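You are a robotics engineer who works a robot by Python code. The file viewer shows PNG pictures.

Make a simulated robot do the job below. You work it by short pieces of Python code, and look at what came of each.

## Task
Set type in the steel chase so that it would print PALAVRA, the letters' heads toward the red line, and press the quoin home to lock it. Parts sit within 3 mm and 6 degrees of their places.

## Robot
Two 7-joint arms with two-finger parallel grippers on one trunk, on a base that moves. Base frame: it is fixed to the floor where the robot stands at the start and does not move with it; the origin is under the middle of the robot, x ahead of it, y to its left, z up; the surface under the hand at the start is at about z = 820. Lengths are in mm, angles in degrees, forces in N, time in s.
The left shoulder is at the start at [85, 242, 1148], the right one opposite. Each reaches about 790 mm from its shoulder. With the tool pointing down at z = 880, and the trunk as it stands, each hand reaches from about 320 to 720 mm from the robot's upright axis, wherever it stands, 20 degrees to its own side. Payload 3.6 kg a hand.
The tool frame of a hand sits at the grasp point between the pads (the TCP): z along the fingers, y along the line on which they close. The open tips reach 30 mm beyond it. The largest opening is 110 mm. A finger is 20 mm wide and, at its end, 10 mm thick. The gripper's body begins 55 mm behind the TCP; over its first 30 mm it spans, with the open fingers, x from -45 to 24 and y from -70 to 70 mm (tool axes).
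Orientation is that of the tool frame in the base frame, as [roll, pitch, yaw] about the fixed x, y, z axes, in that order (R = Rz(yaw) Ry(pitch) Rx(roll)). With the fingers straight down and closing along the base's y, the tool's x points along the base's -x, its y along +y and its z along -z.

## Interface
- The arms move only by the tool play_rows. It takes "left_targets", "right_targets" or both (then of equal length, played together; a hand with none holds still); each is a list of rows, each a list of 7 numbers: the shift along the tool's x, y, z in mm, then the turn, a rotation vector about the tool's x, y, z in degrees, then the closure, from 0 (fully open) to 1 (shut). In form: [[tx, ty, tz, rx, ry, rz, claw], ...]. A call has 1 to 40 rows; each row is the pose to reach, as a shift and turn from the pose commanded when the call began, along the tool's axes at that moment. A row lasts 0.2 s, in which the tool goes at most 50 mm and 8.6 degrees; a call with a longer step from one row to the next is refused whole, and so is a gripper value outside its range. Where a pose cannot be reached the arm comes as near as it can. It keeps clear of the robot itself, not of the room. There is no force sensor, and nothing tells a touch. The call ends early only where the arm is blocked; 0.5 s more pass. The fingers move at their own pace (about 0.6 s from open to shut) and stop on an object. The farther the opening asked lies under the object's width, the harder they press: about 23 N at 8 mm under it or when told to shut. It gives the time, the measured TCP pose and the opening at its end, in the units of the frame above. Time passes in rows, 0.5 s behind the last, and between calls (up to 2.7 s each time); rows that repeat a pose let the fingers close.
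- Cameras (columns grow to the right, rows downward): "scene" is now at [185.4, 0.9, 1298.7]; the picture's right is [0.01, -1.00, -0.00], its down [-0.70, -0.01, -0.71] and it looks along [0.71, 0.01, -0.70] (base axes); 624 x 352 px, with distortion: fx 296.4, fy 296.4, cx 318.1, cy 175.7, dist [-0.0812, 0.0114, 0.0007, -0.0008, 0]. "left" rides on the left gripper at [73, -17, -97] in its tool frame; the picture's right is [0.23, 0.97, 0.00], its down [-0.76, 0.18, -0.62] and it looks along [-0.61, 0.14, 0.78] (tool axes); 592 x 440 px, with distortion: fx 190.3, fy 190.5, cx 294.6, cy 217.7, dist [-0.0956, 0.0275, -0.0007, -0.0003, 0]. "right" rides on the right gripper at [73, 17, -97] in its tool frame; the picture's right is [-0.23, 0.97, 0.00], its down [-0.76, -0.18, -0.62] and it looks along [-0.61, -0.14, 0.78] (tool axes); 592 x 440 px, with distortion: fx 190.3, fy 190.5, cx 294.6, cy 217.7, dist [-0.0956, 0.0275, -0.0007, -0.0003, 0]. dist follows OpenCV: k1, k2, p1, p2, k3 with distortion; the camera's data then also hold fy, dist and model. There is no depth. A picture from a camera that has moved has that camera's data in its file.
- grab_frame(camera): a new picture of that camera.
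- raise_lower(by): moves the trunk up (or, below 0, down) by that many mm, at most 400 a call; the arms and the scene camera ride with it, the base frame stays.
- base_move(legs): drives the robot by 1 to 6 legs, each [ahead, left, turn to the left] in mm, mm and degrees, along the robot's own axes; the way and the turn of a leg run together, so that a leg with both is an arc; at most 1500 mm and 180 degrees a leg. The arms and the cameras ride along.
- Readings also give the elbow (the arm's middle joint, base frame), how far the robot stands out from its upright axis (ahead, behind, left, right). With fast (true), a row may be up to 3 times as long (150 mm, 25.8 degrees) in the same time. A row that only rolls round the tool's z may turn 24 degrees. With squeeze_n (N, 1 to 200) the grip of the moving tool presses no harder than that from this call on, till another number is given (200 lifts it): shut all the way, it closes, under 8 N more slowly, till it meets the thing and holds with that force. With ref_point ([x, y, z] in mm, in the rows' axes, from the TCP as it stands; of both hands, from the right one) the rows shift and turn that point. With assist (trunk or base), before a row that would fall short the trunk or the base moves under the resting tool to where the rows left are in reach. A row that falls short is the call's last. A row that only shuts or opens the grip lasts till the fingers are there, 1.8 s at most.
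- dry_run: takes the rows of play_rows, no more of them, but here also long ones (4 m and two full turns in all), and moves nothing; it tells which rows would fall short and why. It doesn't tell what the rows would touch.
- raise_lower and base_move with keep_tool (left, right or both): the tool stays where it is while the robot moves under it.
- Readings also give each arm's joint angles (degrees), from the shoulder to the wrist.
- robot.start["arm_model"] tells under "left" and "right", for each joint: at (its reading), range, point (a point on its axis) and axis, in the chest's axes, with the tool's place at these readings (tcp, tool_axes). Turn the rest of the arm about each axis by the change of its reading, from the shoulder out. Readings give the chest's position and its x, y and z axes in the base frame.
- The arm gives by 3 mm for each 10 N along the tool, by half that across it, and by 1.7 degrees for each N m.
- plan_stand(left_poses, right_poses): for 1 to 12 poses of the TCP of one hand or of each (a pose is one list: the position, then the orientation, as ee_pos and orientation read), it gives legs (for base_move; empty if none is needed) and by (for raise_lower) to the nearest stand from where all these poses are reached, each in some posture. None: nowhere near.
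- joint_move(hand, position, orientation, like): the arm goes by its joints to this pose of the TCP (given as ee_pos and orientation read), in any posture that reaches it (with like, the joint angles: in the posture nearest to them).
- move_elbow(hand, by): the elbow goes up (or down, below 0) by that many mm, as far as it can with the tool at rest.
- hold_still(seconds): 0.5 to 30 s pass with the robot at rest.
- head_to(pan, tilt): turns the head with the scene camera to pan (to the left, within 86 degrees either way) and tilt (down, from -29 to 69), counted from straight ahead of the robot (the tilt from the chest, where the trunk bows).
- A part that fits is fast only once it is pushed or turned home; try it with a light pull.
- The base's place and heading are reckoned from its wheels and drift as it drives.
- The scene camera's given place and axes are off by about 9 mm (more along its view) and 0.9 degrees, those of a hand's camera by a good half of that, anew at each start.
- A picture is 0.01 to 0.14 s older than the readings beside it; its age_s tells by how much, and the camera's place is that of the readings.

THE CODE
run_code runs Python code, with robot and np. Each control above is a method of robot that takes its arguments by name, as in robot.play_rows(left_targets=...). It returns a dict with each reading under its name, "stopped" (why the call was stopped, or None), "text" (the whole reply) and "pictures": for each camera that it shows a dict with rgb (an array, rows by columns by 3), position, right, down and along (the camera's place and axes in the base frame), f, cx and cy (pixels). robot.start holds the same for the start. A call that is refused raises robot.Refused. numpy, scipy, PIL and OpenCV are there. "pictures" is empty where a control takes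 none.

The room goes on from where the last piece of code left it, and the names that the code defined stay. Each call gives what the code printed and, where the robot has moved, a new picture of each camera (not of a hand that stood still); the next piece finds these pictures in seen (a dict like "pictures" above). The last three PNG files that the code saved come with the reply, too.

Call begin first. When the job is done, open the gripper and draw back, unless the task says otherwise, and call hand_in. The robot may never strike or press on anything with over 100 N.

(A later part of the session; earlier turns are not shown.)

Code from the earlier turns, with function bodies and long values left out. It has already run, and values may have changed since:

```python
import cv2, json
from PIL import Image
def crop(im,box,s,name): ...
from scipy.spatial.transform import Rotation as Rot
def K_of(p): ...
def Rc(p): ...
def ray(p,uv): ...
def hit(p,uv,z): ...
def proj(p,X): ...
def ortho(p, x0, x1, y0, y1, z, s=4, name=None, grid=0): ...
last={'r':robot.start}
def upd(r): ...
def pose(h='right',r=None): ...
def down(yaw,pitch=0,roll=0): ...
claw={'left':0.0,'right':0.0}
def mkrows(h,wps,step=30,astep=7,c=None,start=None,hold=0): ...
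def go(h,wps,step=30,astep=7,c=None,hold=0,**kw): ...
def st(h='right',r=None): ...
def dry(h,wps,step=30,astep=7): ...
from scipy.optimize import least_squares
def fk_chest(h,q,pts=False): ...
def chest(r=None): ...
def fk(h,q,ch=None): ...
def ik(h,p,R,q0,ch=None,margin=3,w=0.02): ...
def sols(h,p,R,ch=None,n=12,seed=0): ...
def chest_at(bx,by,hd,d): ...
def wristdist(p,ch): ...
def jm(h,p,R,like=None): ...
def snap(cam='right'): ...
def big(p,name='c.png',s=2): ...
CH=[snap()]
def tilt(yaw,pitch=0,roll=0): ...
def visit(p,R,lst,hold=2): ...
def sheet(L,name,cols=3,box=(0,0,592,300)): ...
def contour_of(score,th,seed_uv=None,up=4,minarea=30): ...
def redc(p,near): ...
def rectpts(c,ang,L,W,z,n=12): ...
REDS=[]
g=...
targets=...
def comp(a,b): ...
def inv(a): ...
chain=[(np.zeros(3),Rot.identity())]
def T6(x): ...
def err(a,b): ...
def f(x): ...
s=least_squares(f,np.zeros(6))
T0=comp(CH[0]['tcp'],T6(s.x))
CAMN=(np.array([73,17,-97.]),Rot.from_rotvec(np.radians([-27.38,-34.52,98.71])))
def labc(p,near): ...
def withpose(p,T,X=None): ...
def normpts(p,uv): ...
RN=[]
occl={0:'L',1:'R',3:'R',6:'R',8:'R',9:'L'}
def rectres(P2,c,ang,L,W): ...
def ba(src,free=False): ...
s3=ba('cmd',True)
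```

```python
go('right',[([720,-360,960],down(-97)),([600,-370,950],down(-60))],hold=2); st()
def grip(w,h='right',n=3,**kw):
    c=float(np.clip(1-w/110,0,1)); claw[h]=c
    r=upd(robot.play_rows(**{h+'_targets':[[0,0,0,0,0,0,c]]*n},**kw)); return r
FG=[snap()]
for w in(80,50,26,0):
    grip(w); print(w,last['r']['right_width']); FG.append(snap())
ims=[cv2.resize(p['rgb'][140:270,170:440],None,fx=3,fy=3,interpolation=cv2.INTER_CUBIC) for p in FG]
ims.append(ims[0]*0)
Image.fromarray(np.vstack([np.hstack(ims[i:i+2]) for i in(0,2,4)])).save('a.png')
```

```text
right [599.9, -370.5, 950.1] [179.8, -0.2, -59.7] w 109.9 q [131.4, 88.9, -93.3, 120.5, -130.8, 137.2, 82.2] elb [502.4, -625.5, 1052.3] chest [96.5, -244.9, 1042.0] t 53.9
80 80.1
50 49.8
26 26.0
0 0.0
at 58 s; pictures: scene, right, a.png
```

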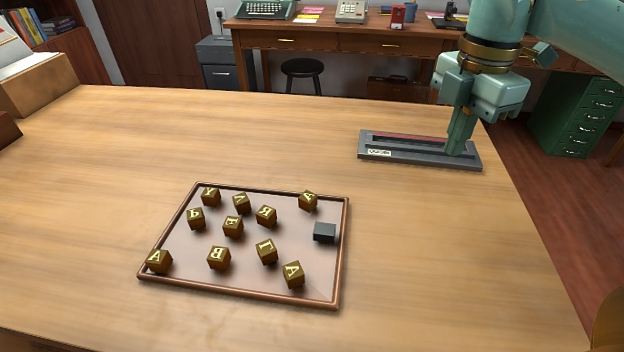

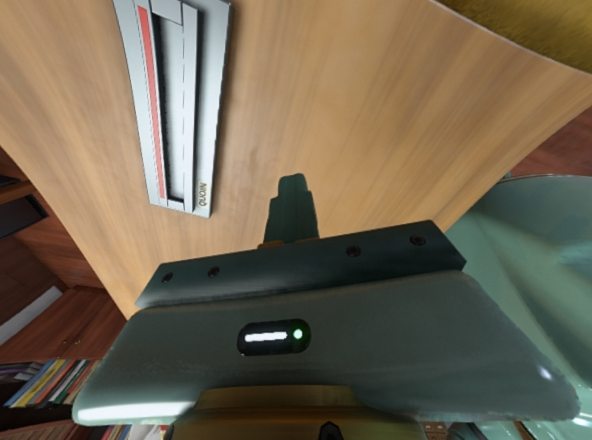

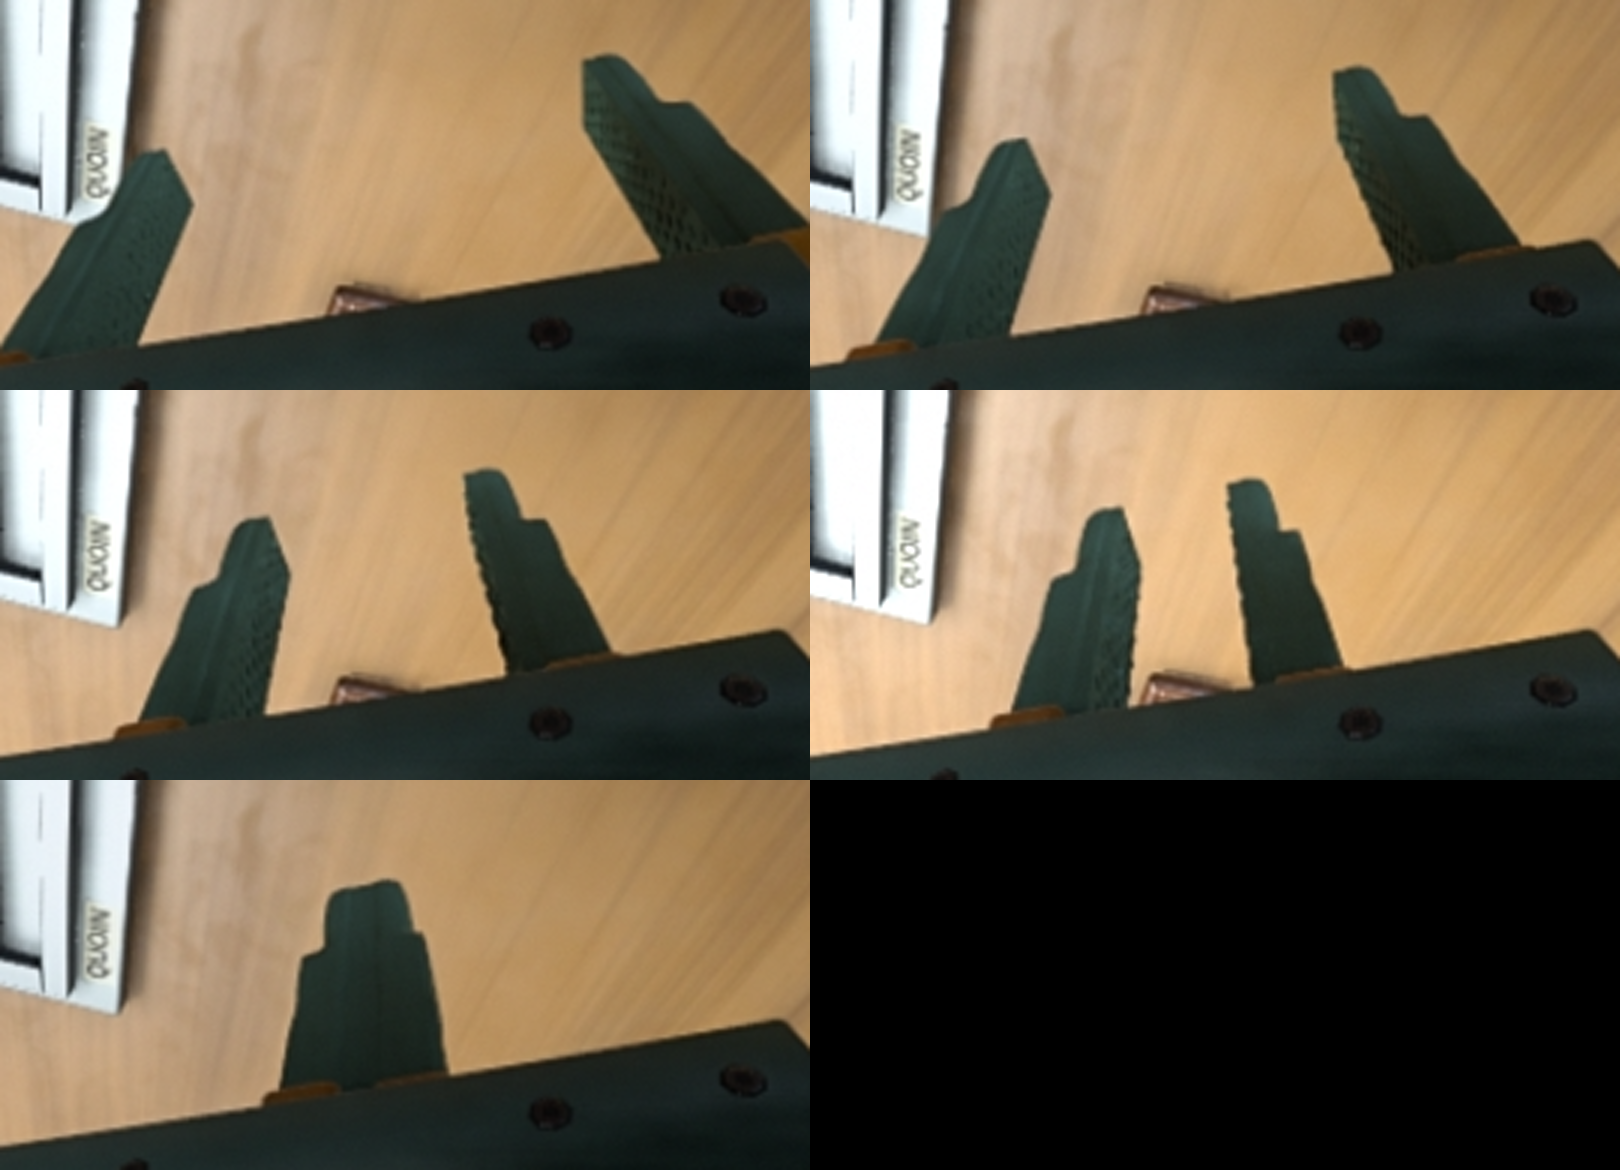

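```python
fobs=[(110,-1,1,164,149),(110,-1,-1,194,205),(110,1,1,583,60),(110,1,-1,583,126),(80,-1,1,217,138),(80,-1,-1,242,195),(80,1,1,522,70),(80,1,-1,527,135),(49.9,-1,1,269,126),(49.9,-1,-1,291,183),(49.9,1,1,463,82),(26,-1,1,312,116),(26,-1,-1,331,176),(26,1,1,417,92)]
FUV=np.array([[170+(o[3]+.5)/3-.5,140+(o[4]+.5)/3-.5] for o in fobs])
I0=(np.zeros(3),Rot.identity())
def fres(X,hw=10,dz=0,dy=0):
    Pt=np.array([[hw*o[2],o[1]*(o[0]/2+dy),30+dz] for o in fobs])
    return (proj(withpose(FG[0],I0,X),Pt)-FUV)
print(fres(CAMN).T)
s=least_squares(lambda x:np.r_[fres(comp(CAMN,T6(x)),x[6],0,x[7]).ravel()/0.3,x[:3]/3.5,x[3:6]/.4,(x[6]-10)/.5,x[7]/.3],np.r_[np.zeros(6),10,0]); print(s.x,np.sqrt(np.diag(np.linalg.inv(s.jac.T@s.jac)))); print(fres(comp(CAMN,T6(s.x)),s.x[6],0,s.x[7]).T, comp(CAMN,T6(s.x))[0])
def ba2(src):
    def f(x):
        X=comp(CAMN,T6(x[:6])); out=[]
        for i,p in enumerate(CH):
            T=comp(p[src],T6(x[18+6*i:24+6*i]))
            c=comp(T,X); d=c[1].apply(RN[i]); Pw=c[0]+d*((x[14]-c[0][2])/d[:,2])[:,None]
            cc=x[6:9] if i<2 else x[9:12]
            out.append(rectres(Pw[:,:2],cc[:2],cc[2],x[12],x[13])/0.3*0.3)
        out.append(x[:3]/3.5); out.append(x[3:6]/0.4)
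        out.append((x[18:].reshape(-1,6)/[.6,.6,.6,.12,.12,.12]).ravel())
        out.append(fres(X,x[15],x[16],x[17]).ravel()/0.3); out.append([(x[15]-10)/.5,x[16]/1,x[17]/.3])
        return np.concatenate(out)
    x0=np.r_[np.zeros(6),836,-354,84.3,750.5,-354,87.9,184,6.5,836,10,0,0,np.zeros(66)]
    s=least_squares(f,x0,loss='soft_l1',max_nfev=40)
    cov=np.linalg.inv(s.jac.T@s.jac)
    print(src,'cost',s.cost,'\n',s.x[:18],'\n',np.sqrt(np.diag(cov))[:18])
    return s
s4=ba2('tcp'); print(s4.x[18:].reshape(-1,6)); CAMC=comp(CAMN,T6(s4.x[:6])); print(CAMC[0])
```

```text
[[-0.61 -0.2   2.97  3.08 -0.75  0.26  2.29  2.38  0.26  1.08  1.14  1.02  1.8   0.23]
 [ 4.99  5.99  4.6   6.66  4.77  6.08  5.43  7.32  4.75  6.71  5.63  4.83  6.3   5.63]]
[-0.31  5.23 -5.54 -0.11  0.35  0.33  9.5   0.7 ] [0.81 0.96 0.59 0.36 0.28 0.12 0.09 0.14]
[[ 0.34 -0.13 -0.18  0.19 -0.4  -0.16  0.1   0.23 -0.06  0.12 -0.12  0.09  0.36 -0.34]
 [ 0.09 -0.21 -0.55 -0.23 -0.17 -0.21  0.22  0.43 -0.19  0.34  0.37 -0.11 -0.12  0.35]] [  72.45   16.55 -104.6 ]
tcp cost 83.73149058737752 
 [  -0.15    4.95   -5.42   -0.12    0.3     0.35  837.01 -354.31   84.31  750.05 -354.42   87.64  185.02    5.94  842.34    9.54    0.47    0.77] 
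 [0.49 0.85 1.   0.19 0.17 0.12 0.5  0.66 0.18 0.39 0.33 0.14 1.14 0.06 1.41 0.11 0.94 0.2 ]
[[ 0.24 -0.05  0.2   0.01  0.03 -0.05]
 [-0.24  0.05 -0.02 -0.   -0.01  0.05]
 [-0.28  0.13 -2.62  0.01 -0.04  0.03]
 [ 0.36 -0.1   0.06  0.01  0.03 -0.01]
 [-0.17  1.51 -1.82 -0.   -0.03 -0.01]
 [ 0.01  0.22  0.42 -0.09 -0.    0.08]
 [-0.33  0.27  0.16  0.   -0.   -0.06]
 [-0.51 -0.44  0.48  0.03 -0.   -0.02]
 [ 0.9   0.13  0.37  0.01  0.04 -0.03]
 [-0.67  0.35 -0.1  -0.01 -0.04 -0.02]
 [ 0.39  0.37 -0.14 -0.02  0.02  0.05]]
[  72.55   16.74 -104.33]
at 58 s; pictures: none, as the robot has not moved
```

```python
CHR=[withpose(p,comp(p['tcp'],T6(s4.x[18+6*i:24+6*i]))) for i,p in enumerate(CH)]
def ortho2(p,c,ang,ur,vr,z,s=6,grid=0,lab=True):
    # a: along direction ang (picture up), b: to the left of it (picture left)
    u=np.array([np.cos(np.radians(ang)),np.sin(np.radians(ang))]); v=np.array([-u[1],u[0]])
    A,B=np.meshgrid(np.arange(ur[1],ur[0],-1/s),np.arange(vr[1],vr[0],-1/s),indexing='ij')
    XY=np.array(c[:2])+A[...,None]*u+B[...,None]*v
    uv=proj(p,np.c_[XY.reshape(-1,2),np.full(A.size,z)]).reshape(A.shape+(2,)).astype(np.float32)
    o=cv2.remap(np.ascontiguousarray(p['rgb']),uv[...,0],uv[...,1],cv2.INTER_CUBIC)
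    if grid:
        for a in np.arange(np.ceil(ur[0]/grid)*grid,ur[1],grid):
            r=int(round((ur[1]-a)*s))
            if lab: cv2.putText(o,str(int(a)),(2,r+4),0,0.4,(0,255,255),1)
            for b in np.arange(np.ceil(vr[0]/grid)*grid,vr[1],grid):
                cv2.circle(o,(int(round((vr[1]-b)*s)),r),1,(0,255,255),-1)
        if lab:
          for b in np.arange(np.ceil(vr[0]/grid)*grid,vr[1],grid):
            cv2.putText(o,str(int(b)),(int(round((vr[1]-b)*s))-10,12),0,0.4,(0,255,255),1)
    return o
def save(o,n='a.png'): Image.fromarray(o).save(n)
c=[750.05,-354.42]
save(np.vstack([ortho2(CHR[1],[837.01,-354.31],84.31-90,(-45,15),(-125,125),842,6,10)]+[ortho2(CHR[i],c,87.64-90,(-45,15),(-125,125),842,6,10) for i in(4,5,10)]))
```

```text
at 58 s; pictures: a.png
```

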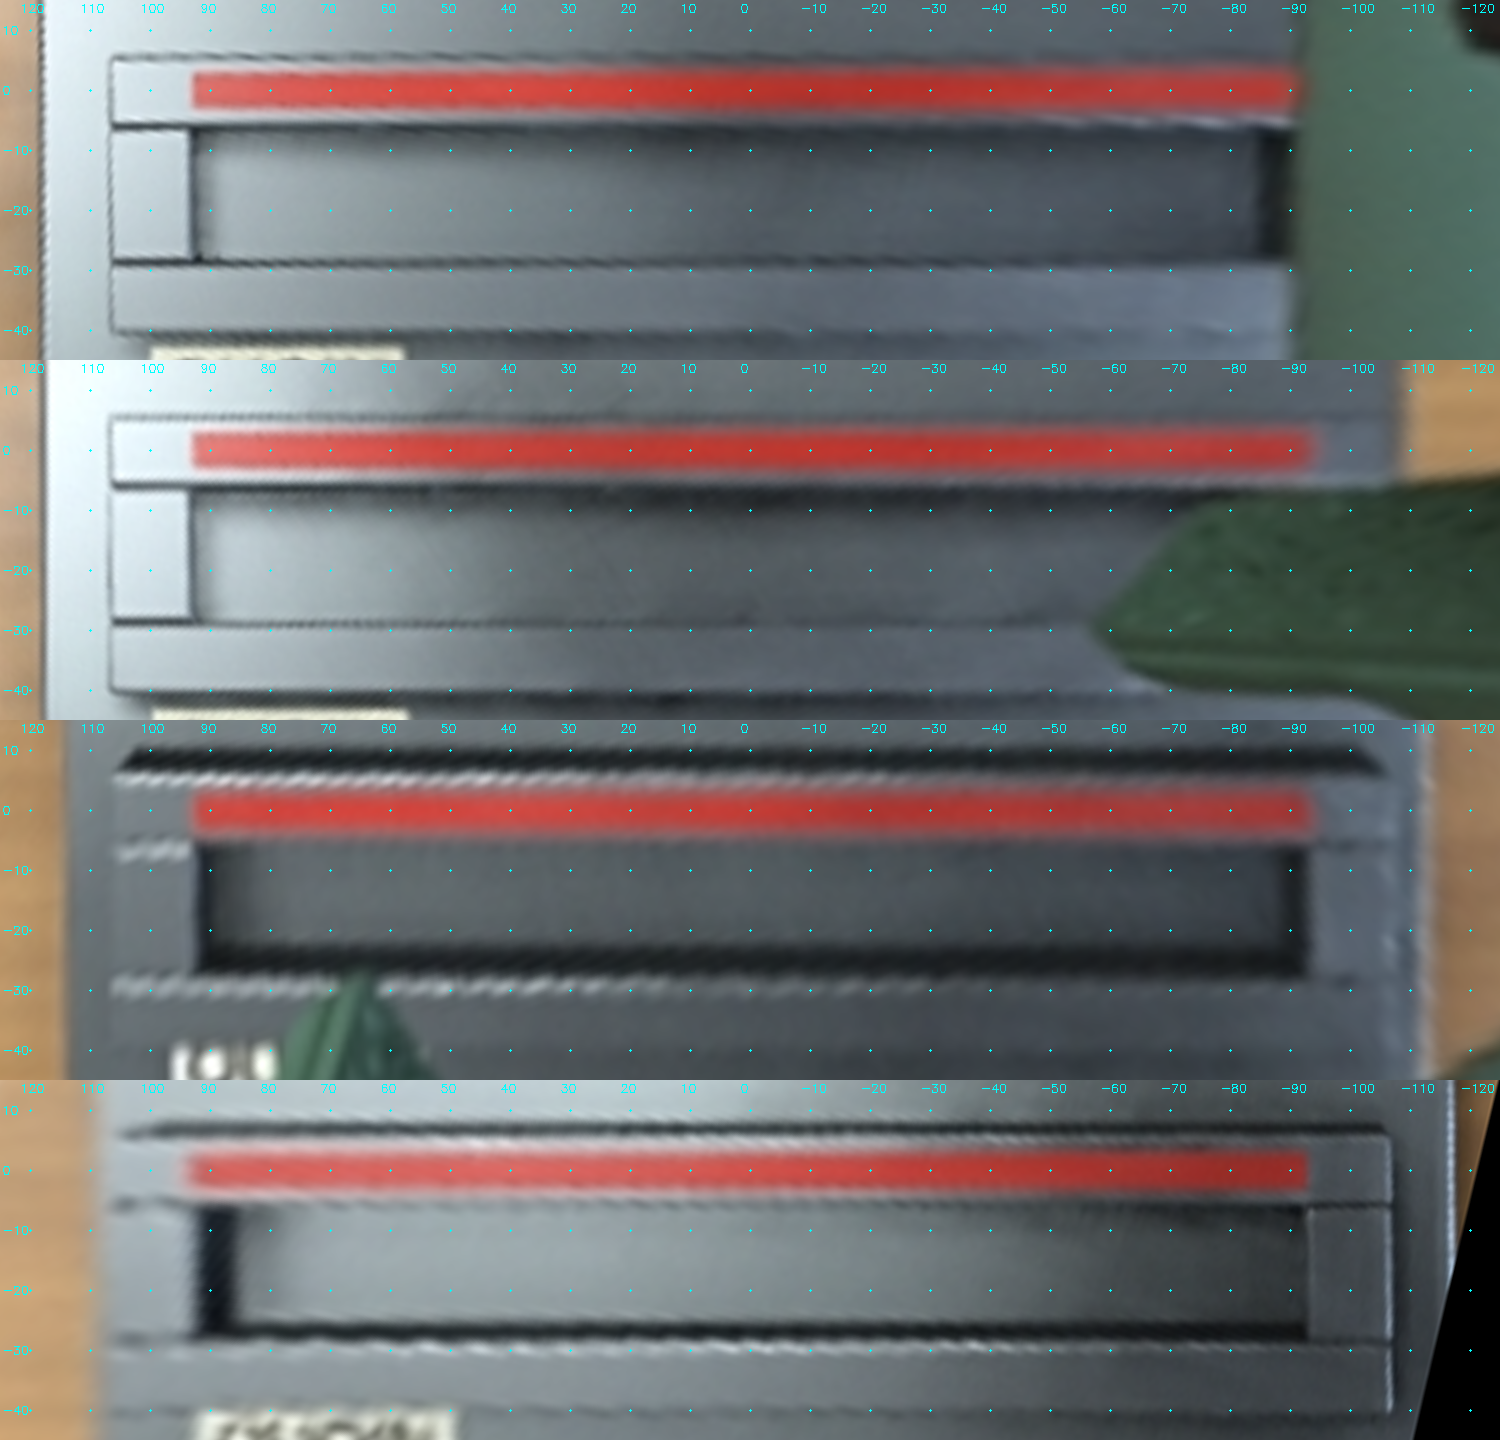

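```python
TR=[]
visit([520,-200,930],down(0),TR)
visit([440,-60,930],down(0),TR)
visit([480,-40,930],down(90),TR)
visit([480,-170,920],down(90),TR)
visit([490,-150,930],down(180),TR)
visit([490,-30,930],down(180),TR)
for p in TR: p['c']=withpose(p,p['tcp'])
sheet(TR,'a.png',3)
os_=[ortho(p['c'],370,590,-240,70,850,2.4,None,20) for p in TR]
save(np.vstack([np.hstack(os_[i:i+2]) for i in(0,2,4)]),'b.png')
```

```text
right [518.3, -201.1, 929.8] [179.6, -0.2, 0.3] w 0.0 q [124.5, 58.4, -93.2, 123.2, -115.7, 116.7, 66.8] elb [565.8, -485.2, 1089.7] chest [96.0, -243.9, 1043.1] t 60.3
right [440.5, -59.1, 929.3] [-179.8, -0.2, -0.1] w 0.0 q [119.3, 28.6, -88.6, 107.9, -116.0, 114.3, 83.3] elb [563.5, -321.9, 1098.4] chest [95.9, -243.5, 1043.1] t 62.2
right [479.7, -37.9, 931.4] [-179.8, 0.0, 90.1] w 0.0 q [126.0, 27.2, -98.7, 98.1, -107.3, 106.1, -13.3] elb [552.7, -320.5, 1128.0] chest [95.9, -243.4, 1043.1] t 65.4
right [479.8, -171.4, 917.9] [-179.8, -0.1, 90.1] w 0.0 q [128.5, 51.0, -99.3, 125.5, -109.2, 106.7, -9.7] elb [573.2, -449.0, 1112.2] chest [95.5, -243.6, 1043.2] t 67.0
right [489.5, -150.1, 931.5] [-179.8, 0.1, -179.9] w 0.0 q [135.4, 46.6, -105.9, 119.7, -103.4, 102.8, -101.3] elb [568.4, -432.9, 1136.4] chest [96.1, -242.3, 1042.8] t 70.0
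right [490.3, -31.8, 928.0] [180.0, 0.3, 179.9] w 0.0 q [129.8, 25.6, -104.3, 95.4, -102.3, 101.4, -103.8] elb [549.6, -314.0, 1141.4] chest [96.1, -242.5, 1042.9] t 71.6
at 72 s; pictures: scene, right, a.png, b.png
```

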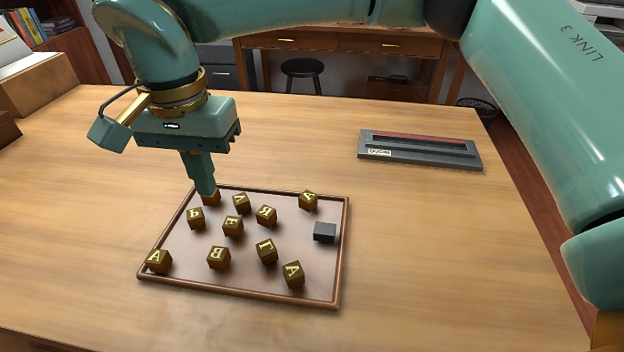

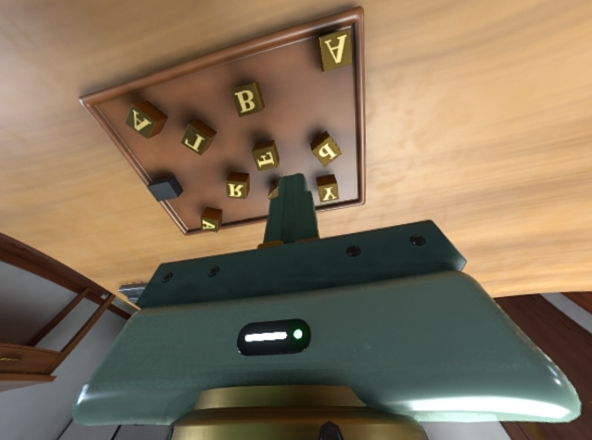

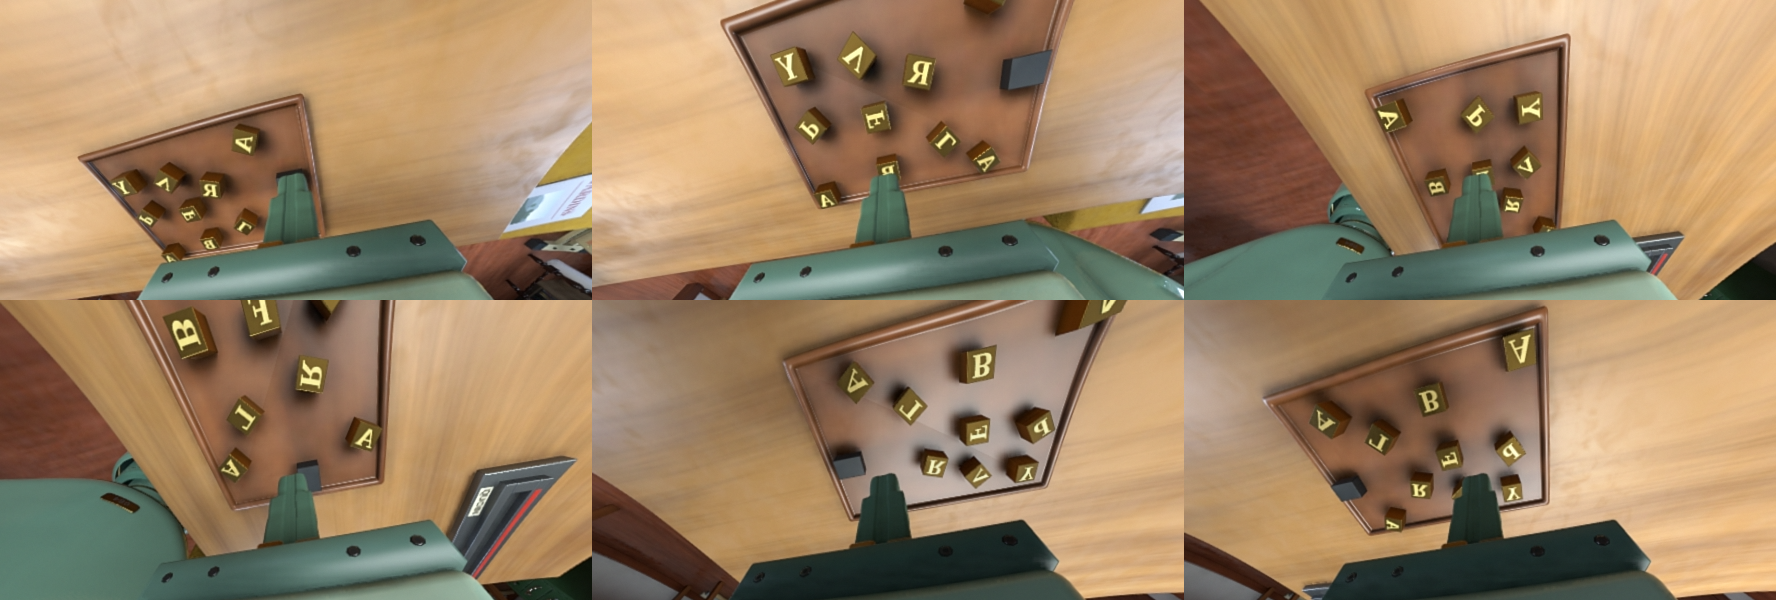

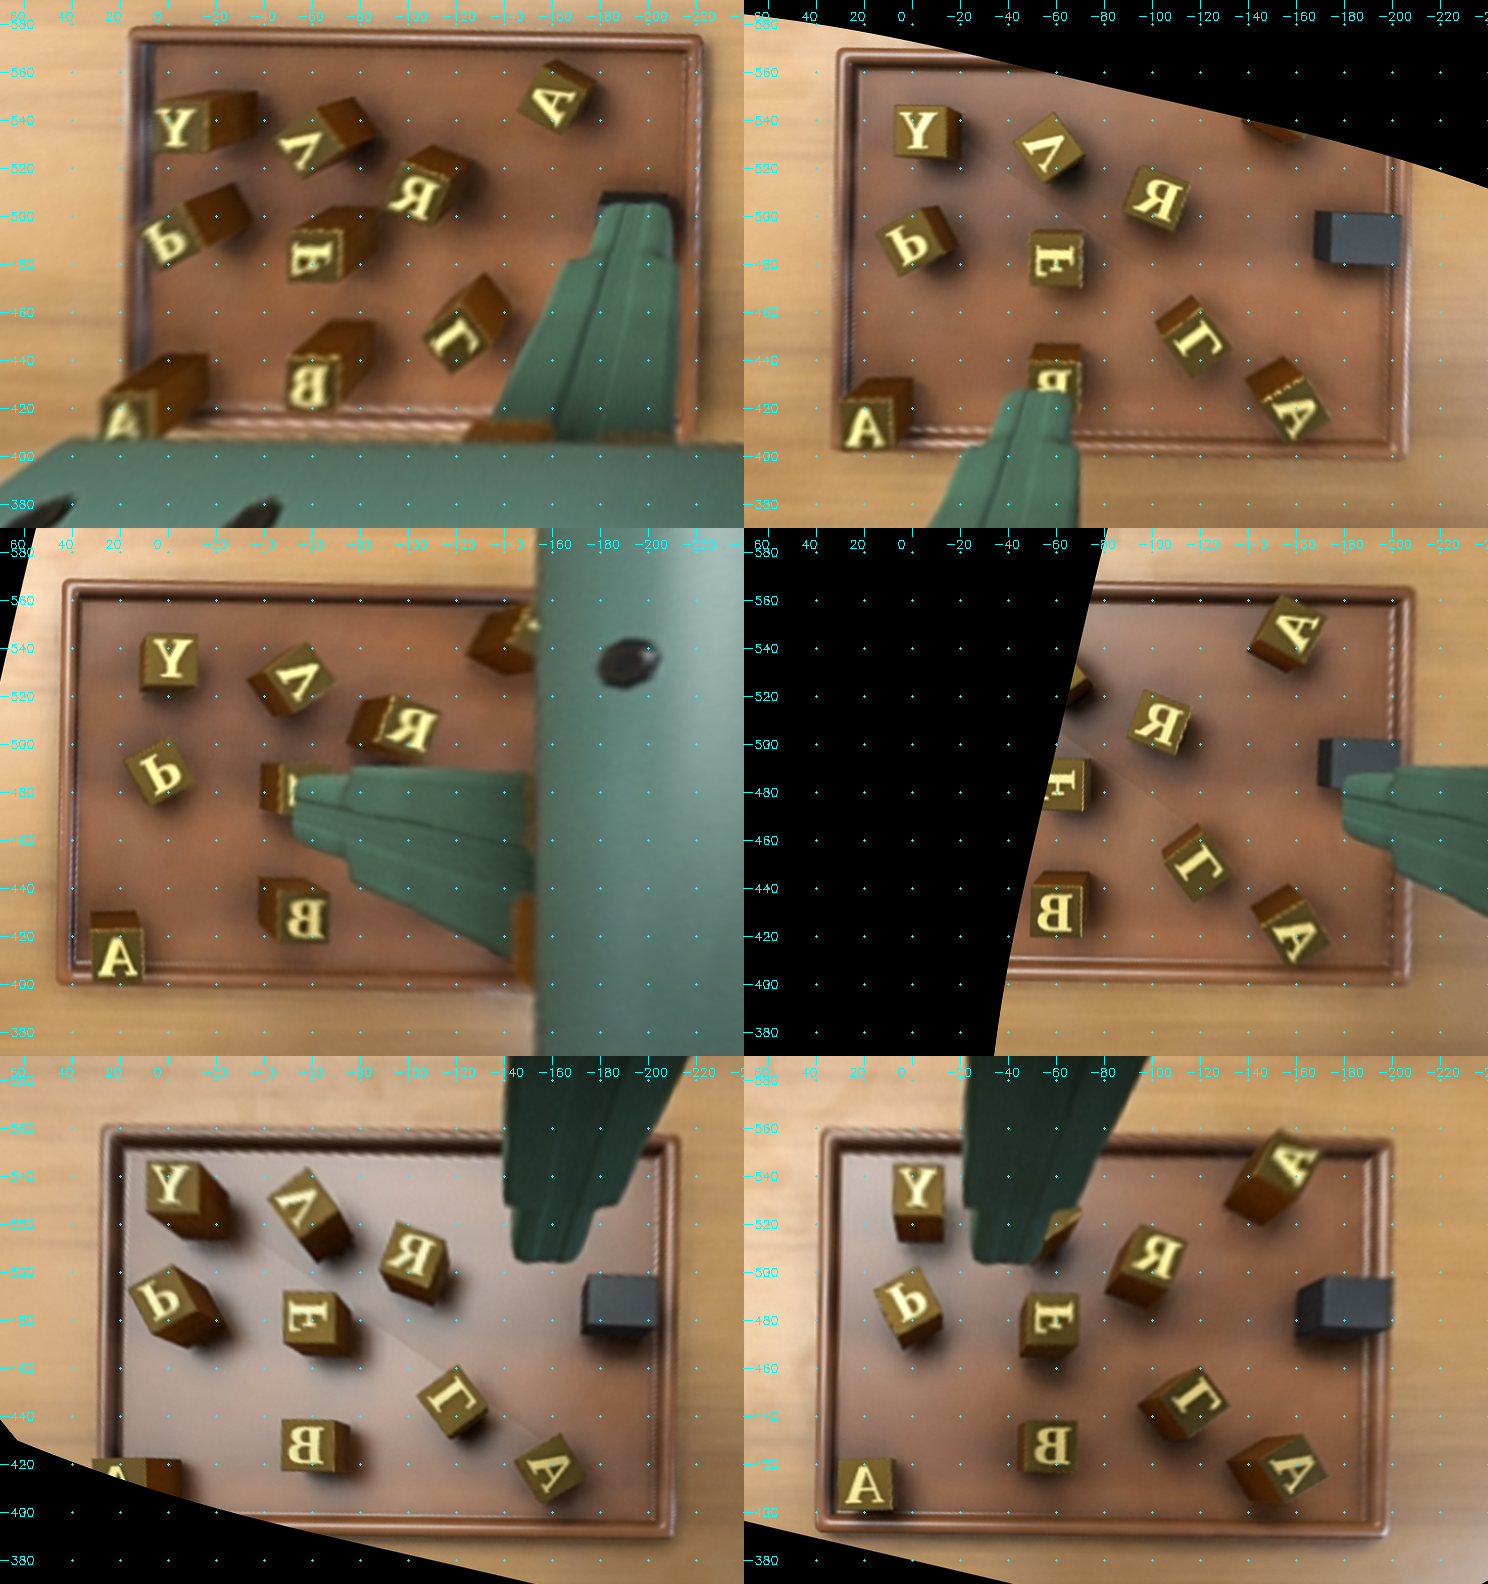

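```python
PC={'Y':(536,-2),'V':(528,-56),'A3':(548,-159),'R':(508,-103),'P':(488,2),'F':(481,-60),'L':(447,-119),'B':(429,-59),'A2':(418,-159),'A1':(411,20)}
def letter_centroid(p,c,z):
    o=ortho2(p,c,0,(-14,14),(-14,14),z,5).astype(np.float32)
    g=o[...,1]; 
    if (o.sum(2)==0).mean()>0.01 or ((o[...,1]>o[...,0]+5).mean()>0.02): return None
    hi=np.percentile(g,97); lo=np.median(g[35:105,35:105][g[35:105,35:105]<hi*0.75])
    m=(g>(hi+lo)/2).astype(np.uint8); m=cv2.morphologyEx(m,cv2.MORPH_OPEN,np.ones((3,3)))
    n,lb,stt,ce=cv2.connectedComponentsWithStats(m); k=1+np.argmax(stt[1:,4])
    return np.array([c[0]+14-ce[k][1]/5,c[1]+14-ce[k][0]/5,z])
def tri(os,ds):
    A=np.zeros((3,3));b=np.zeros(3)
    for o,d in zip(os,ds):
        d=d/np.linalg.norm(d); M=np.eye(3)-np.outer(d,d); A+=M; b+=M@o
    X=np.linalg.solve(A,b); return X,[round(float(np.linalg.norm(np.cross(X-o,d/np.linalg.norm(d)))),1) for o,d in zip(os,ds)]
for k,c in PC.items():
    os=[];ds=[]
    for p in TR:
        x=letter_centroid(p['c'],c,850)
        if x is not None: os.append(p['c']['position']); ds.append(x-p['c']['position'])
    print(k,*tri(os,ds))
best={'P':2,'V':1,'R':3,'L':4,'A1':5,'A2':4,'A3':0}
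ims=[ortho2(TR[i]['c'],PC[k],0,(-22,22),(-22,22),850,9,5) for k,i in best.items()]+[ortho2(TR[4]['c'],(488,-188),0,(-22,22),(-22,22),850,9,5)]
save(np.vstack([np.hstack(ims[:4]),np.hstack(ims[4:])]))
```

```text
Y [537.18  -2.02 849.51] [0.6, 0.5, 0.3, 1.3, 0.6]
V [528.92 -54.73 849.63] [0.6, 0.6, 0.6, 1.0]
A3 [ 547.22 -159.51  849.04] [0.4, 1.0, 0.8]
R [ 507.42 -103.32  850.06] [0.8, 0.3, 1.0, 1.5, 1.3, 3.0]
P [487.92   2.55 849.44] [0.7, 0.5, 0.5, 1.1, 0.6]
F [482.73 -58.08 849.54] [0.6, 0.5, 0.8, 0.4]
L [ 449.32 -118.78  849.48] [0.2, 0.7, 1.2, 1.0, 0.6]
B [427.43 -58.33 848.21] [1.8, 0.8, 1.8, 0.5]
A2 [ 418.61 -159.65  849.21] [0.8, 1.2, 0.8, 0.3]
A1 [410.4   21.42 848.61] [0.2, 0.7, 0.4]
at 72 s; pictures: a.png
```

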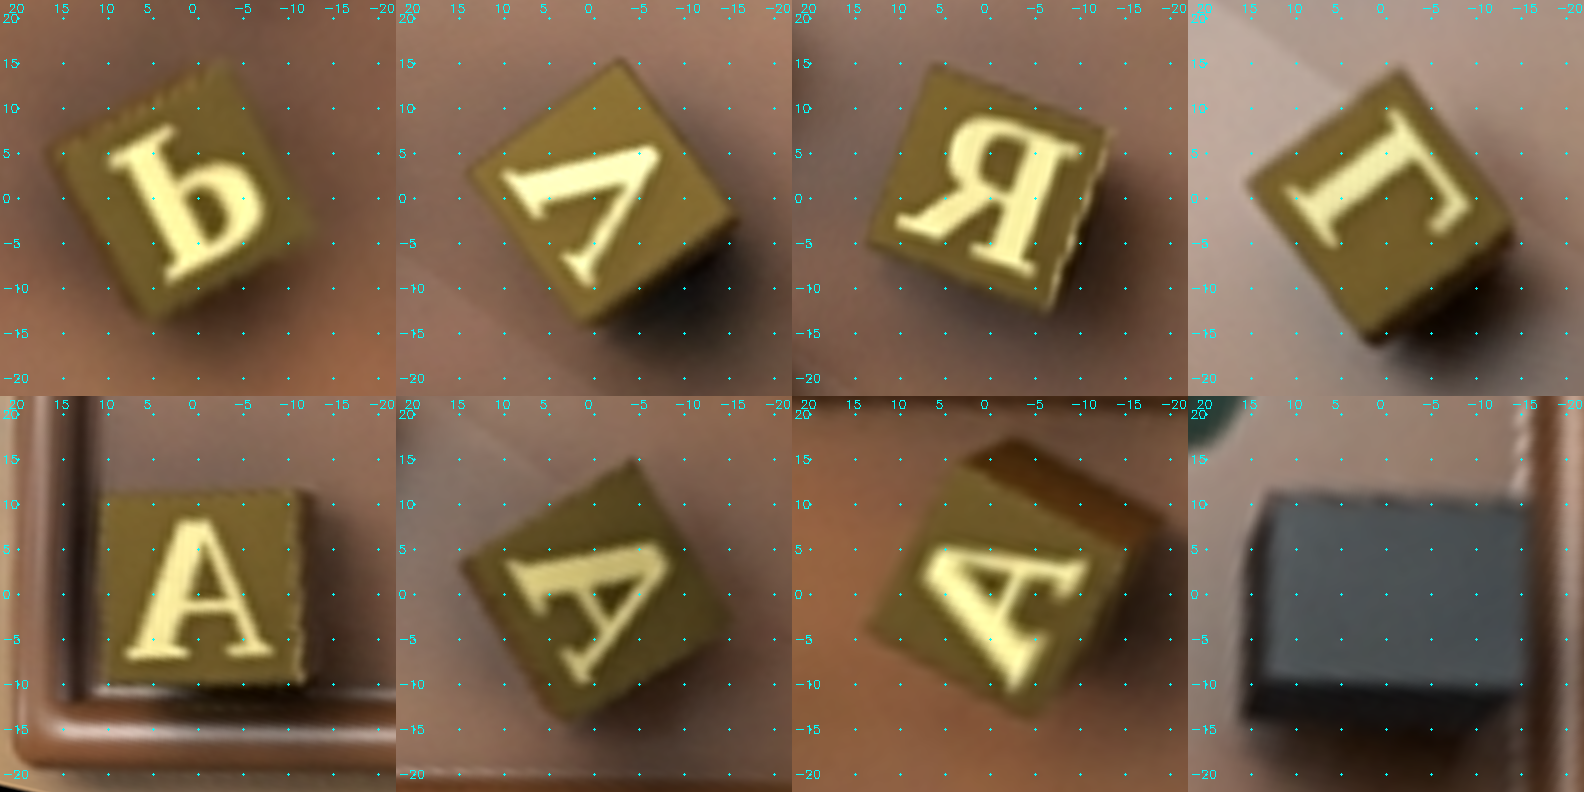

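```python
PIECE={'P':(488.8,3.7,-152.7),'V':(528.3,-56.9,127),'R':(509.3,-103.1,-20),'L':(446.3,-118.5,127),'A1':(411.9,19.9,0.5),'A2':(418.3,-159.6,-57.8),'A3':(548.3,-159.6,63.7),'Q':(488.5,-189.3,-1.7)}
def boxpts(c,ang,la,lb,z0,z1):
    u=np.array([np.cos(np.radians(ang)),np.sin(np.radians(ang))]); v=np.array([-u[1],u[0]])
    cs=[np.array(c[:2])+u*a*la/2+v*b*lb/2 for a,b in((-1,-1),(1,-1),(1,1),(-1,1))]
    return np.array([[*c_,z1] for c_ in cs]+[[*c_,z0] for c_ in cs])
ED=[(0,1),(1,2),(2,3),(3,0),(4,5),(5,6),(6,7),(7,4),(0,4),(1,5),(2,6),(3,7)]
def overlay(p,boxes,cen,half=30,s=7,lines=False,gamma=1):
    c=np.round(proj(p,cen)[0]).astype(int); x0,y0=c-half
    im=cv2.copyMakeBorder(p['rgb'],100,100,100,100,cv2.BORDER_CONSTANT)
    x0=int(np.clip(x0,-100,592+100-2*half)); y0=int(np.clip(y0,-100,440+100-2*half))
    o=cv2.resize(im[y0+100:y0+100+2*half,x0+100:x0+100+2*half],None,fx=s,fy=s,interpolation=cv2.INTER_CUBIC)
    if gamma!=1: o=(255*(o/255.)**gamma).astype(np.uint8)
    for B in boxes:
        uv=(proj(p,B)-[x0,y0]+.5)*s-.5
        for k,q in enumerate(uv): cv2.circle(o,tuple(np.round(q).astype(int)),2,(0,255,255) if k<4 else (255,0,255),-1)
        if lines:
            for a,b in ED[:len(B)//8*8+4]: cv2.line(o,tuple(np.round(uv[a]).astype(int)),tuple(np.round(uv[b]).astype(int)),(0,255,255),1)
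    return o
ims=[]
for k,i in(('P',4),('A2',5),('V',4),('A3',3),('R',2),('L',5)):
    c=PIECE[k]; ims.append(overlay(TR[i]['c'],[boxpts(c,c[2],21.5,21.5,823,849.5)],[c[0],c[1],836],25,8,gamma=.7))
for i in(0,1,3,4,5):
    c=PIECE['Q']; ims.append(overlay(TR[i]['c'],[boxpts(c,c[2],21.5,29,823,849.5)],[c[0],c[1],836],33,8,gamma=.6)); ims[-1]=cv2.resize(ims[-1],(400,400))
ims.append(ims[0]*0)
save(np.vstack([np.hstack(ims[i:i+4]) for i in(0,4,8)]))
save(np.vstack([np.hstack([ortho(TR[i]['c'],375,440,-20,60,z,5,None,10) for i in(1,2,5)]) for z in(828,833)]),'b.png')
```

```text
at 72 s; pictures: a.png, b.png
```

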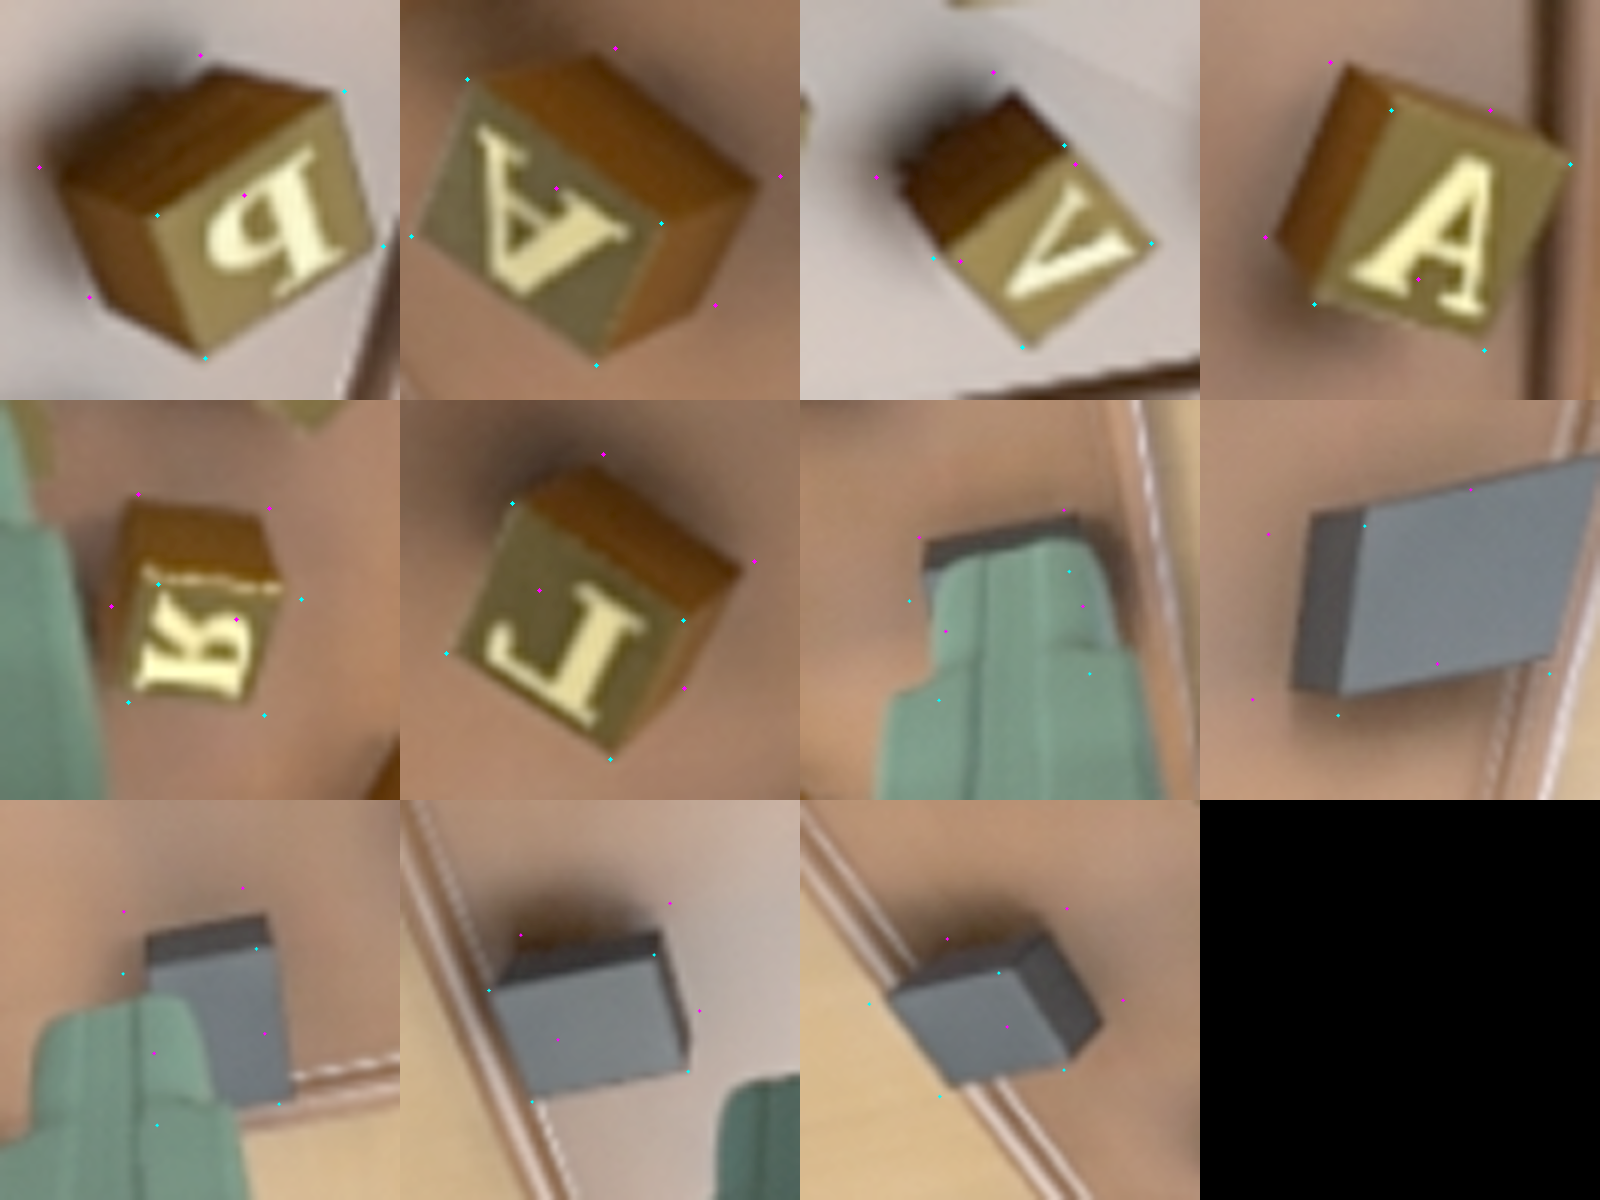

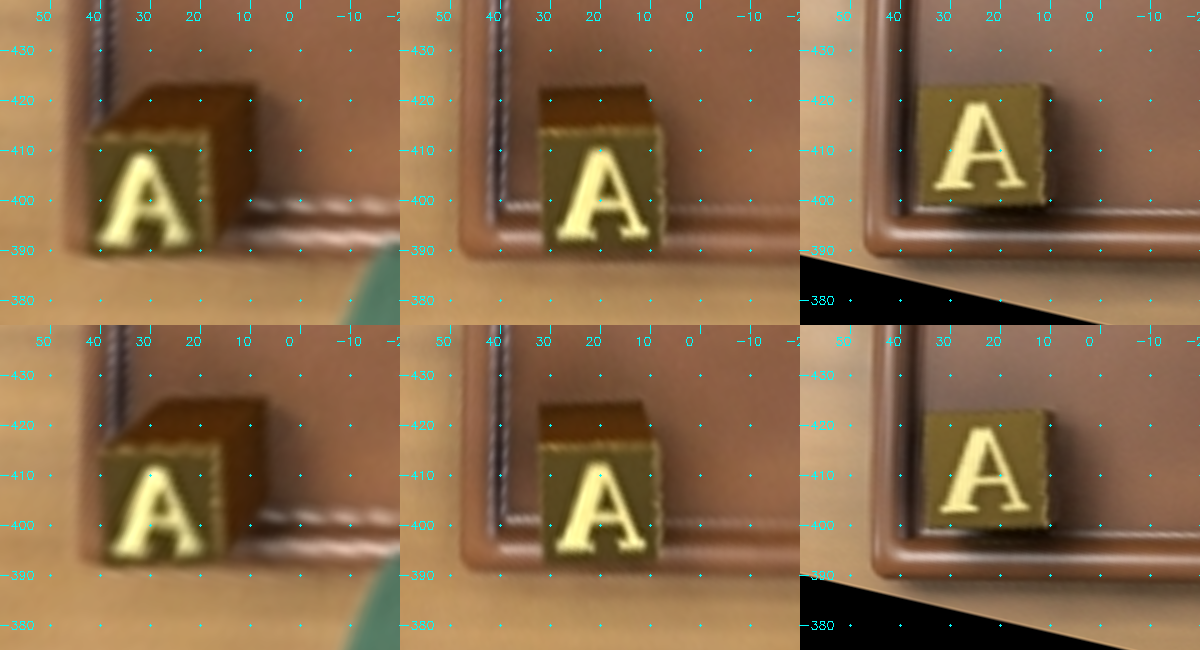

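```python
from scipy.ndimage import map_coordinates
from scipy.optimize import minimize
def look():
    p=snap(); q=withpose(p,p['tcp']); return q
def fit_square(p,c,z=849.5,la=21.5,lb=21.5,rng=3.0,show=None):
    s=8; H=24
    o=ortho2(p,c,c[2],(-H,H),(-H,H),z,s)
    f=np.log(cv2.GaussianBlur(o.astype(np.float32),(0,0),2)+12)
    f=np.dstack([2*(f[...,0]-f[...,1]),f[...,1]-f[...,2],0.6*f[...,1]])
    def samp(P2): return np.stack([map_coordinates(f[...,k],[(H-P2[:,0])*s,(H-P2[:,1])*s],order=1) for k in range(3)],1)
    t=np.linspace(-.42,.42,15)
    E=np.vstack([np.c_[np.full(15,sg*la/2),t*lb] for sg in(1,-1)]+[np.c_[t*la,np.full(15,sg*lb/2)] for sg in(1,-1)])
    N=np.repeat([[1,0],[-1,0],[0,1],[0,-1]],15,0)
    def cost(x):
        a=np.radians(x[2]); R=np.array([[np.cos(a),-np.sin(a)],[np.sin(a),np.cos(a)]])
        i_=samp((E-0.7*N)@R.T+x[:2]); o_=samp((E+0.7*N)@R.T+x[:2])
        return -np.sqrt(np.linalg.norm(i_-o_,axis=1)+0.02).mean()
    g=[(cost(np.array([a,b,0.])),a,b) for a in np.arange(-rng,rng+.1,.5) for b in np.arange(-rng,rng+.1,.5)]
    _,a,b=min(g); x=minimize(cost,[a,b,0],method='Nelder-Mead',options={'initial_simplex':np.array([a,b,0])+np.vstack([np.zeros(3),np.diag([.4,.4,1.5])])}).x
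    an=np.radians(c[2]); cc=np.array(c[:2])+x[0]*np.array([np.cos(an),np.sin(an)])+x[1]*np.array([-np.sin(an),np.cos(an)])
    res=(cc[0],cc[1],c[2]+x[2])
    o=ortho2(p,res,res[2],(-H,H),(-H,H),z,10)
    for sa in(1,-1):
        for sb in(1,-1): cv2.drawMarker(o,(int(round((H-sb*lb/2)*10)),int(round((H-sa*la/2)*10))),(0,255,255),cv2.MARKER_CROSS,9,1)
    return np.array(res),o
def yaw_now():
    M=pose()[1].as_matrix(); return np.degrees(np.arctan2(M[1,0],M[0,0]))
state={'yaw':180.0}
def travel(p,yaw,via=(),c=None,hold=2,step=35):
    # straight legs with unwrapped yaw
    p0=pose()[0]; y0=state['yaw']; pts=[p0]+[np.array(v,float) for v in via]+[np.array(p,float)]
    L=np.r_[0,np.cumsum([np.linalg.norm(b-a) for a,b in zip(pts,pts[1:])])]
    n=int(max(1,np.ceil(L[-1]/step),np.ceil(abs(yaw-y0)/7)))
    W=[(np.array([np.interp(L[-1]*i/n,L,[q[k] for q in pts]) for k in range(3)]),down(y0+(yaw-y0)*i/n)) for i in range(1,n+1)]
    nch=int(np.ceil(n/24)); sz=int(np.ceil(n/nch))
    for j in range(0,n,sz):
        w=W[j:j+sz]
        t=robot.dry_run(right_targets=mkrows('right',w,48,8.5))['text']
        if 'every row' not in t: print('NOT DONE',t); return False
        r=go('right',w,48,8.5,c=c,hold=hold if j+sz>=n else 0)
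        state['yaw']=y0+(yaw-y0)*min(j+sz,n)/n
        if r.get('stopped'): return False
    return True
grip(40)
c=PIECE['P']; travel([c[0],c[1],892],c[2]+360-90); st()
p=look(); res,o=fit_square(p,c); print(res); save(o)
```

```text
right [489.2, 3.9, 894.5] [-179.7, -0.1, 117.1] w 40.1 q [122.4, 20.2, -101.6, 87.5, -107.2, 101.5, -42.2] elb [546.2, -275.4, 1105.6] chest [96.0, -242.2, 1042.8] t 74.8
[ 487.13    2.98 -151.16]
at 75 s; pictures: scene, right, a.png
```

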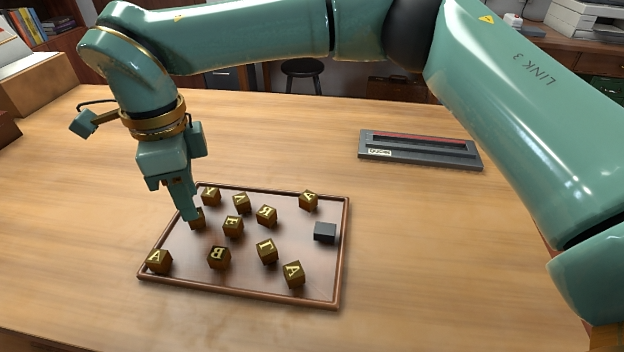

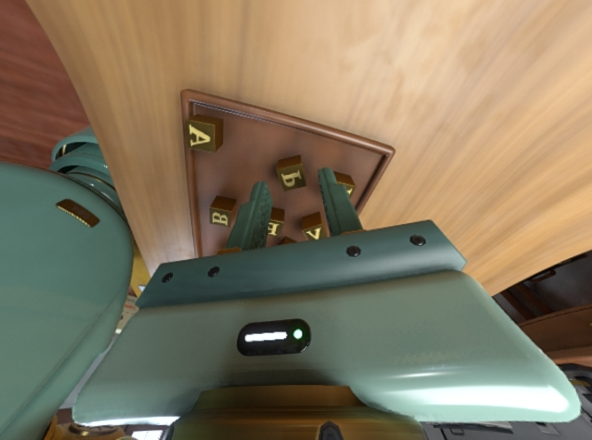

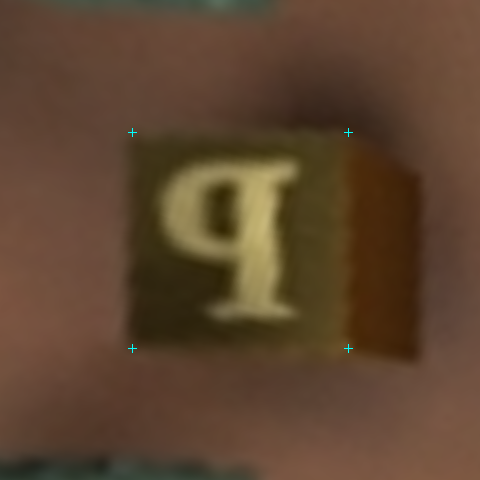

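```python
def blend(a,b,g): return (a[0]+g*(b[0]-a[0]),Rot.from_rotvec(g*(b[1]*a[1].inv()).as_rotvec())*a[1])
def campose(p): return comp((np.array(p['position']),Rot.from_matrix(Rc(p))),inv(CAMN))
g0=snap()
S_={'cmd':blend(blend(pose(),campose(g0),0.4),(np.array([488.8,3.7,893.2]),down(117.3)),0.4),'n':2}
def play(rows,learn=True,**kw):
    r=upd(robot.play_rows(right_targets=rows,**kw))
    c=comp(S_['cmd'],T6(rows[-1])); m=pose()
    bad=r.get('stopped') or 'out of reach' in r['text']
    if bad: print(r['text']); S_['cmd']=m; S_['n']=1; return r
    e=err(m,c); S_['e']=e
    if np.linalg.norm(e[:3])>4: print('deviation',e)
    if learn and np.abs(np.array(rows)[:,:6]).max()>0:
        S_['n']=min(S_['n']+1,7); c=blend(c,m,1/S_['n'])
    S_['cmd']=c; return r
def go(h,wps,step=30,astep=7,c=None,hold=0,**kw):
    rows=mkrows(h,wps,step,astep,c,start=S_['cmd'],hold=hold); assert len(rows)<=40
    if c is not None: claw[h]=c
    return play(rows,**kw)
def look(free=True):
    p=snap(); m=blend(p['tcp'],campose(p),0.4)
    E=blend(S_['cmd'],m,0.55) if free else m
    q=withpose(p,E); q['E']=E; return q
def yaw_of(R):
    M=R.as_matrix(); return np.degrees(np.arctan2(M[1,0],M[0,0]))
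def wrap(a): return (a+180)%360-180
def rel(d,dyaw=0,step=15,hold=2,c=None,**kw):
    p,R=S_['cmd']; state['yaw']+=dyaw
    return go('right',[(p+np.array(d,float),down(yaw_of(R)+dyaw))],step=step,hold=hold,c=c,**kw)
def travel(p,yaw,via=(),c=None,hold=2,step=35):
    p0=S_['cmd'][0]; y0=state['yaw']; pts=[p0]+[np.array(v,float) for v in via]+[np.array(p,float)]
    L=np.r_[0,np.cumsum([np.linalg.norm(b-a) for a,b in zip(pts,pts[1:])])]
    n=int(max(1,np.ceil(L[-1]/step),np.ceil(abs(yaw-y0)/7)))
    W=[(np.array([np.interp(L[-1]*i/n,L,[q[k] for q in pts]) for k in range(3)]),down(y0+(yaw-y0)*i/n)) for i in range(1,n+1)]
    nch=int(np.ceil(n/24)); sz=int(np.ceil(n/nch))
    for j in range(0,n,sz):
        w=W[j:j+sz]
        t=robot.dry_run(right_targets=mkrows('right',w,48,8.5,start=S_['cmd']))['text']
        if 'every row' not in t: print('NOT DONE',t); return False
        r=go('right',w,48,8.5,c=c,hold=hold if j+sz>=n else 0,learn=j+sz>=n)
        state['yaw']=y0+(yaw-y0)*min(j+sz,n)/n
        if r.get('stopped'): return False
    return True
def center_on(p,c,z,off):
    E=p['E']; d=np.array([c[0],c[1],z])-E[0]; d[2]=z-S_['cmd'][0][2]
    return rel(d,wrap(c[2]+off-yaw_of(E[1])))
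p=look(); res,o=fit_square(p,PIECE['P'],la=22,lb=22); print(res,p['E'][0])
center_on(p,res,868.5,-90); st()
p=look(); res,o=fit_square(p,res,la=22,lb=22); print(res,p['E'][0],yaw_of(p['E'][1])); save(o)
def zoom(p,name='b.png',box=(200,100,400,260),s=5,gamma=0.8):
    o=cv2.resize(p['rgb'][box[1]:box[3],box[0]:box[2]],None,fx=s,fy=s,interpolation=cv2.INTER_CUBIC)
    o=(255*(o/255.)**gamma).astype(np.uint8)
    if name: save(o,name)
    return o
zoom(p);
```

```text
[ 487.43    3.36 -152.09] [489.43   4.13 894.15]
right [487.1, 2.4, 869.6] [-179.8, 0.0, 117.7] w 40.1 q [119.7, 20.4, -102.3, 88.8, -108.6, 98.7, -40.4] elb [550.5, -278.9, 1091.7] chest [96.0, -242.2, 1042.8] t 75.7
[ 487.5     3.57 -152.81] [487.37   2.97 869.06] 117.7770663053043
at 76 s; pictures: scene, right, a.png, b.png
```

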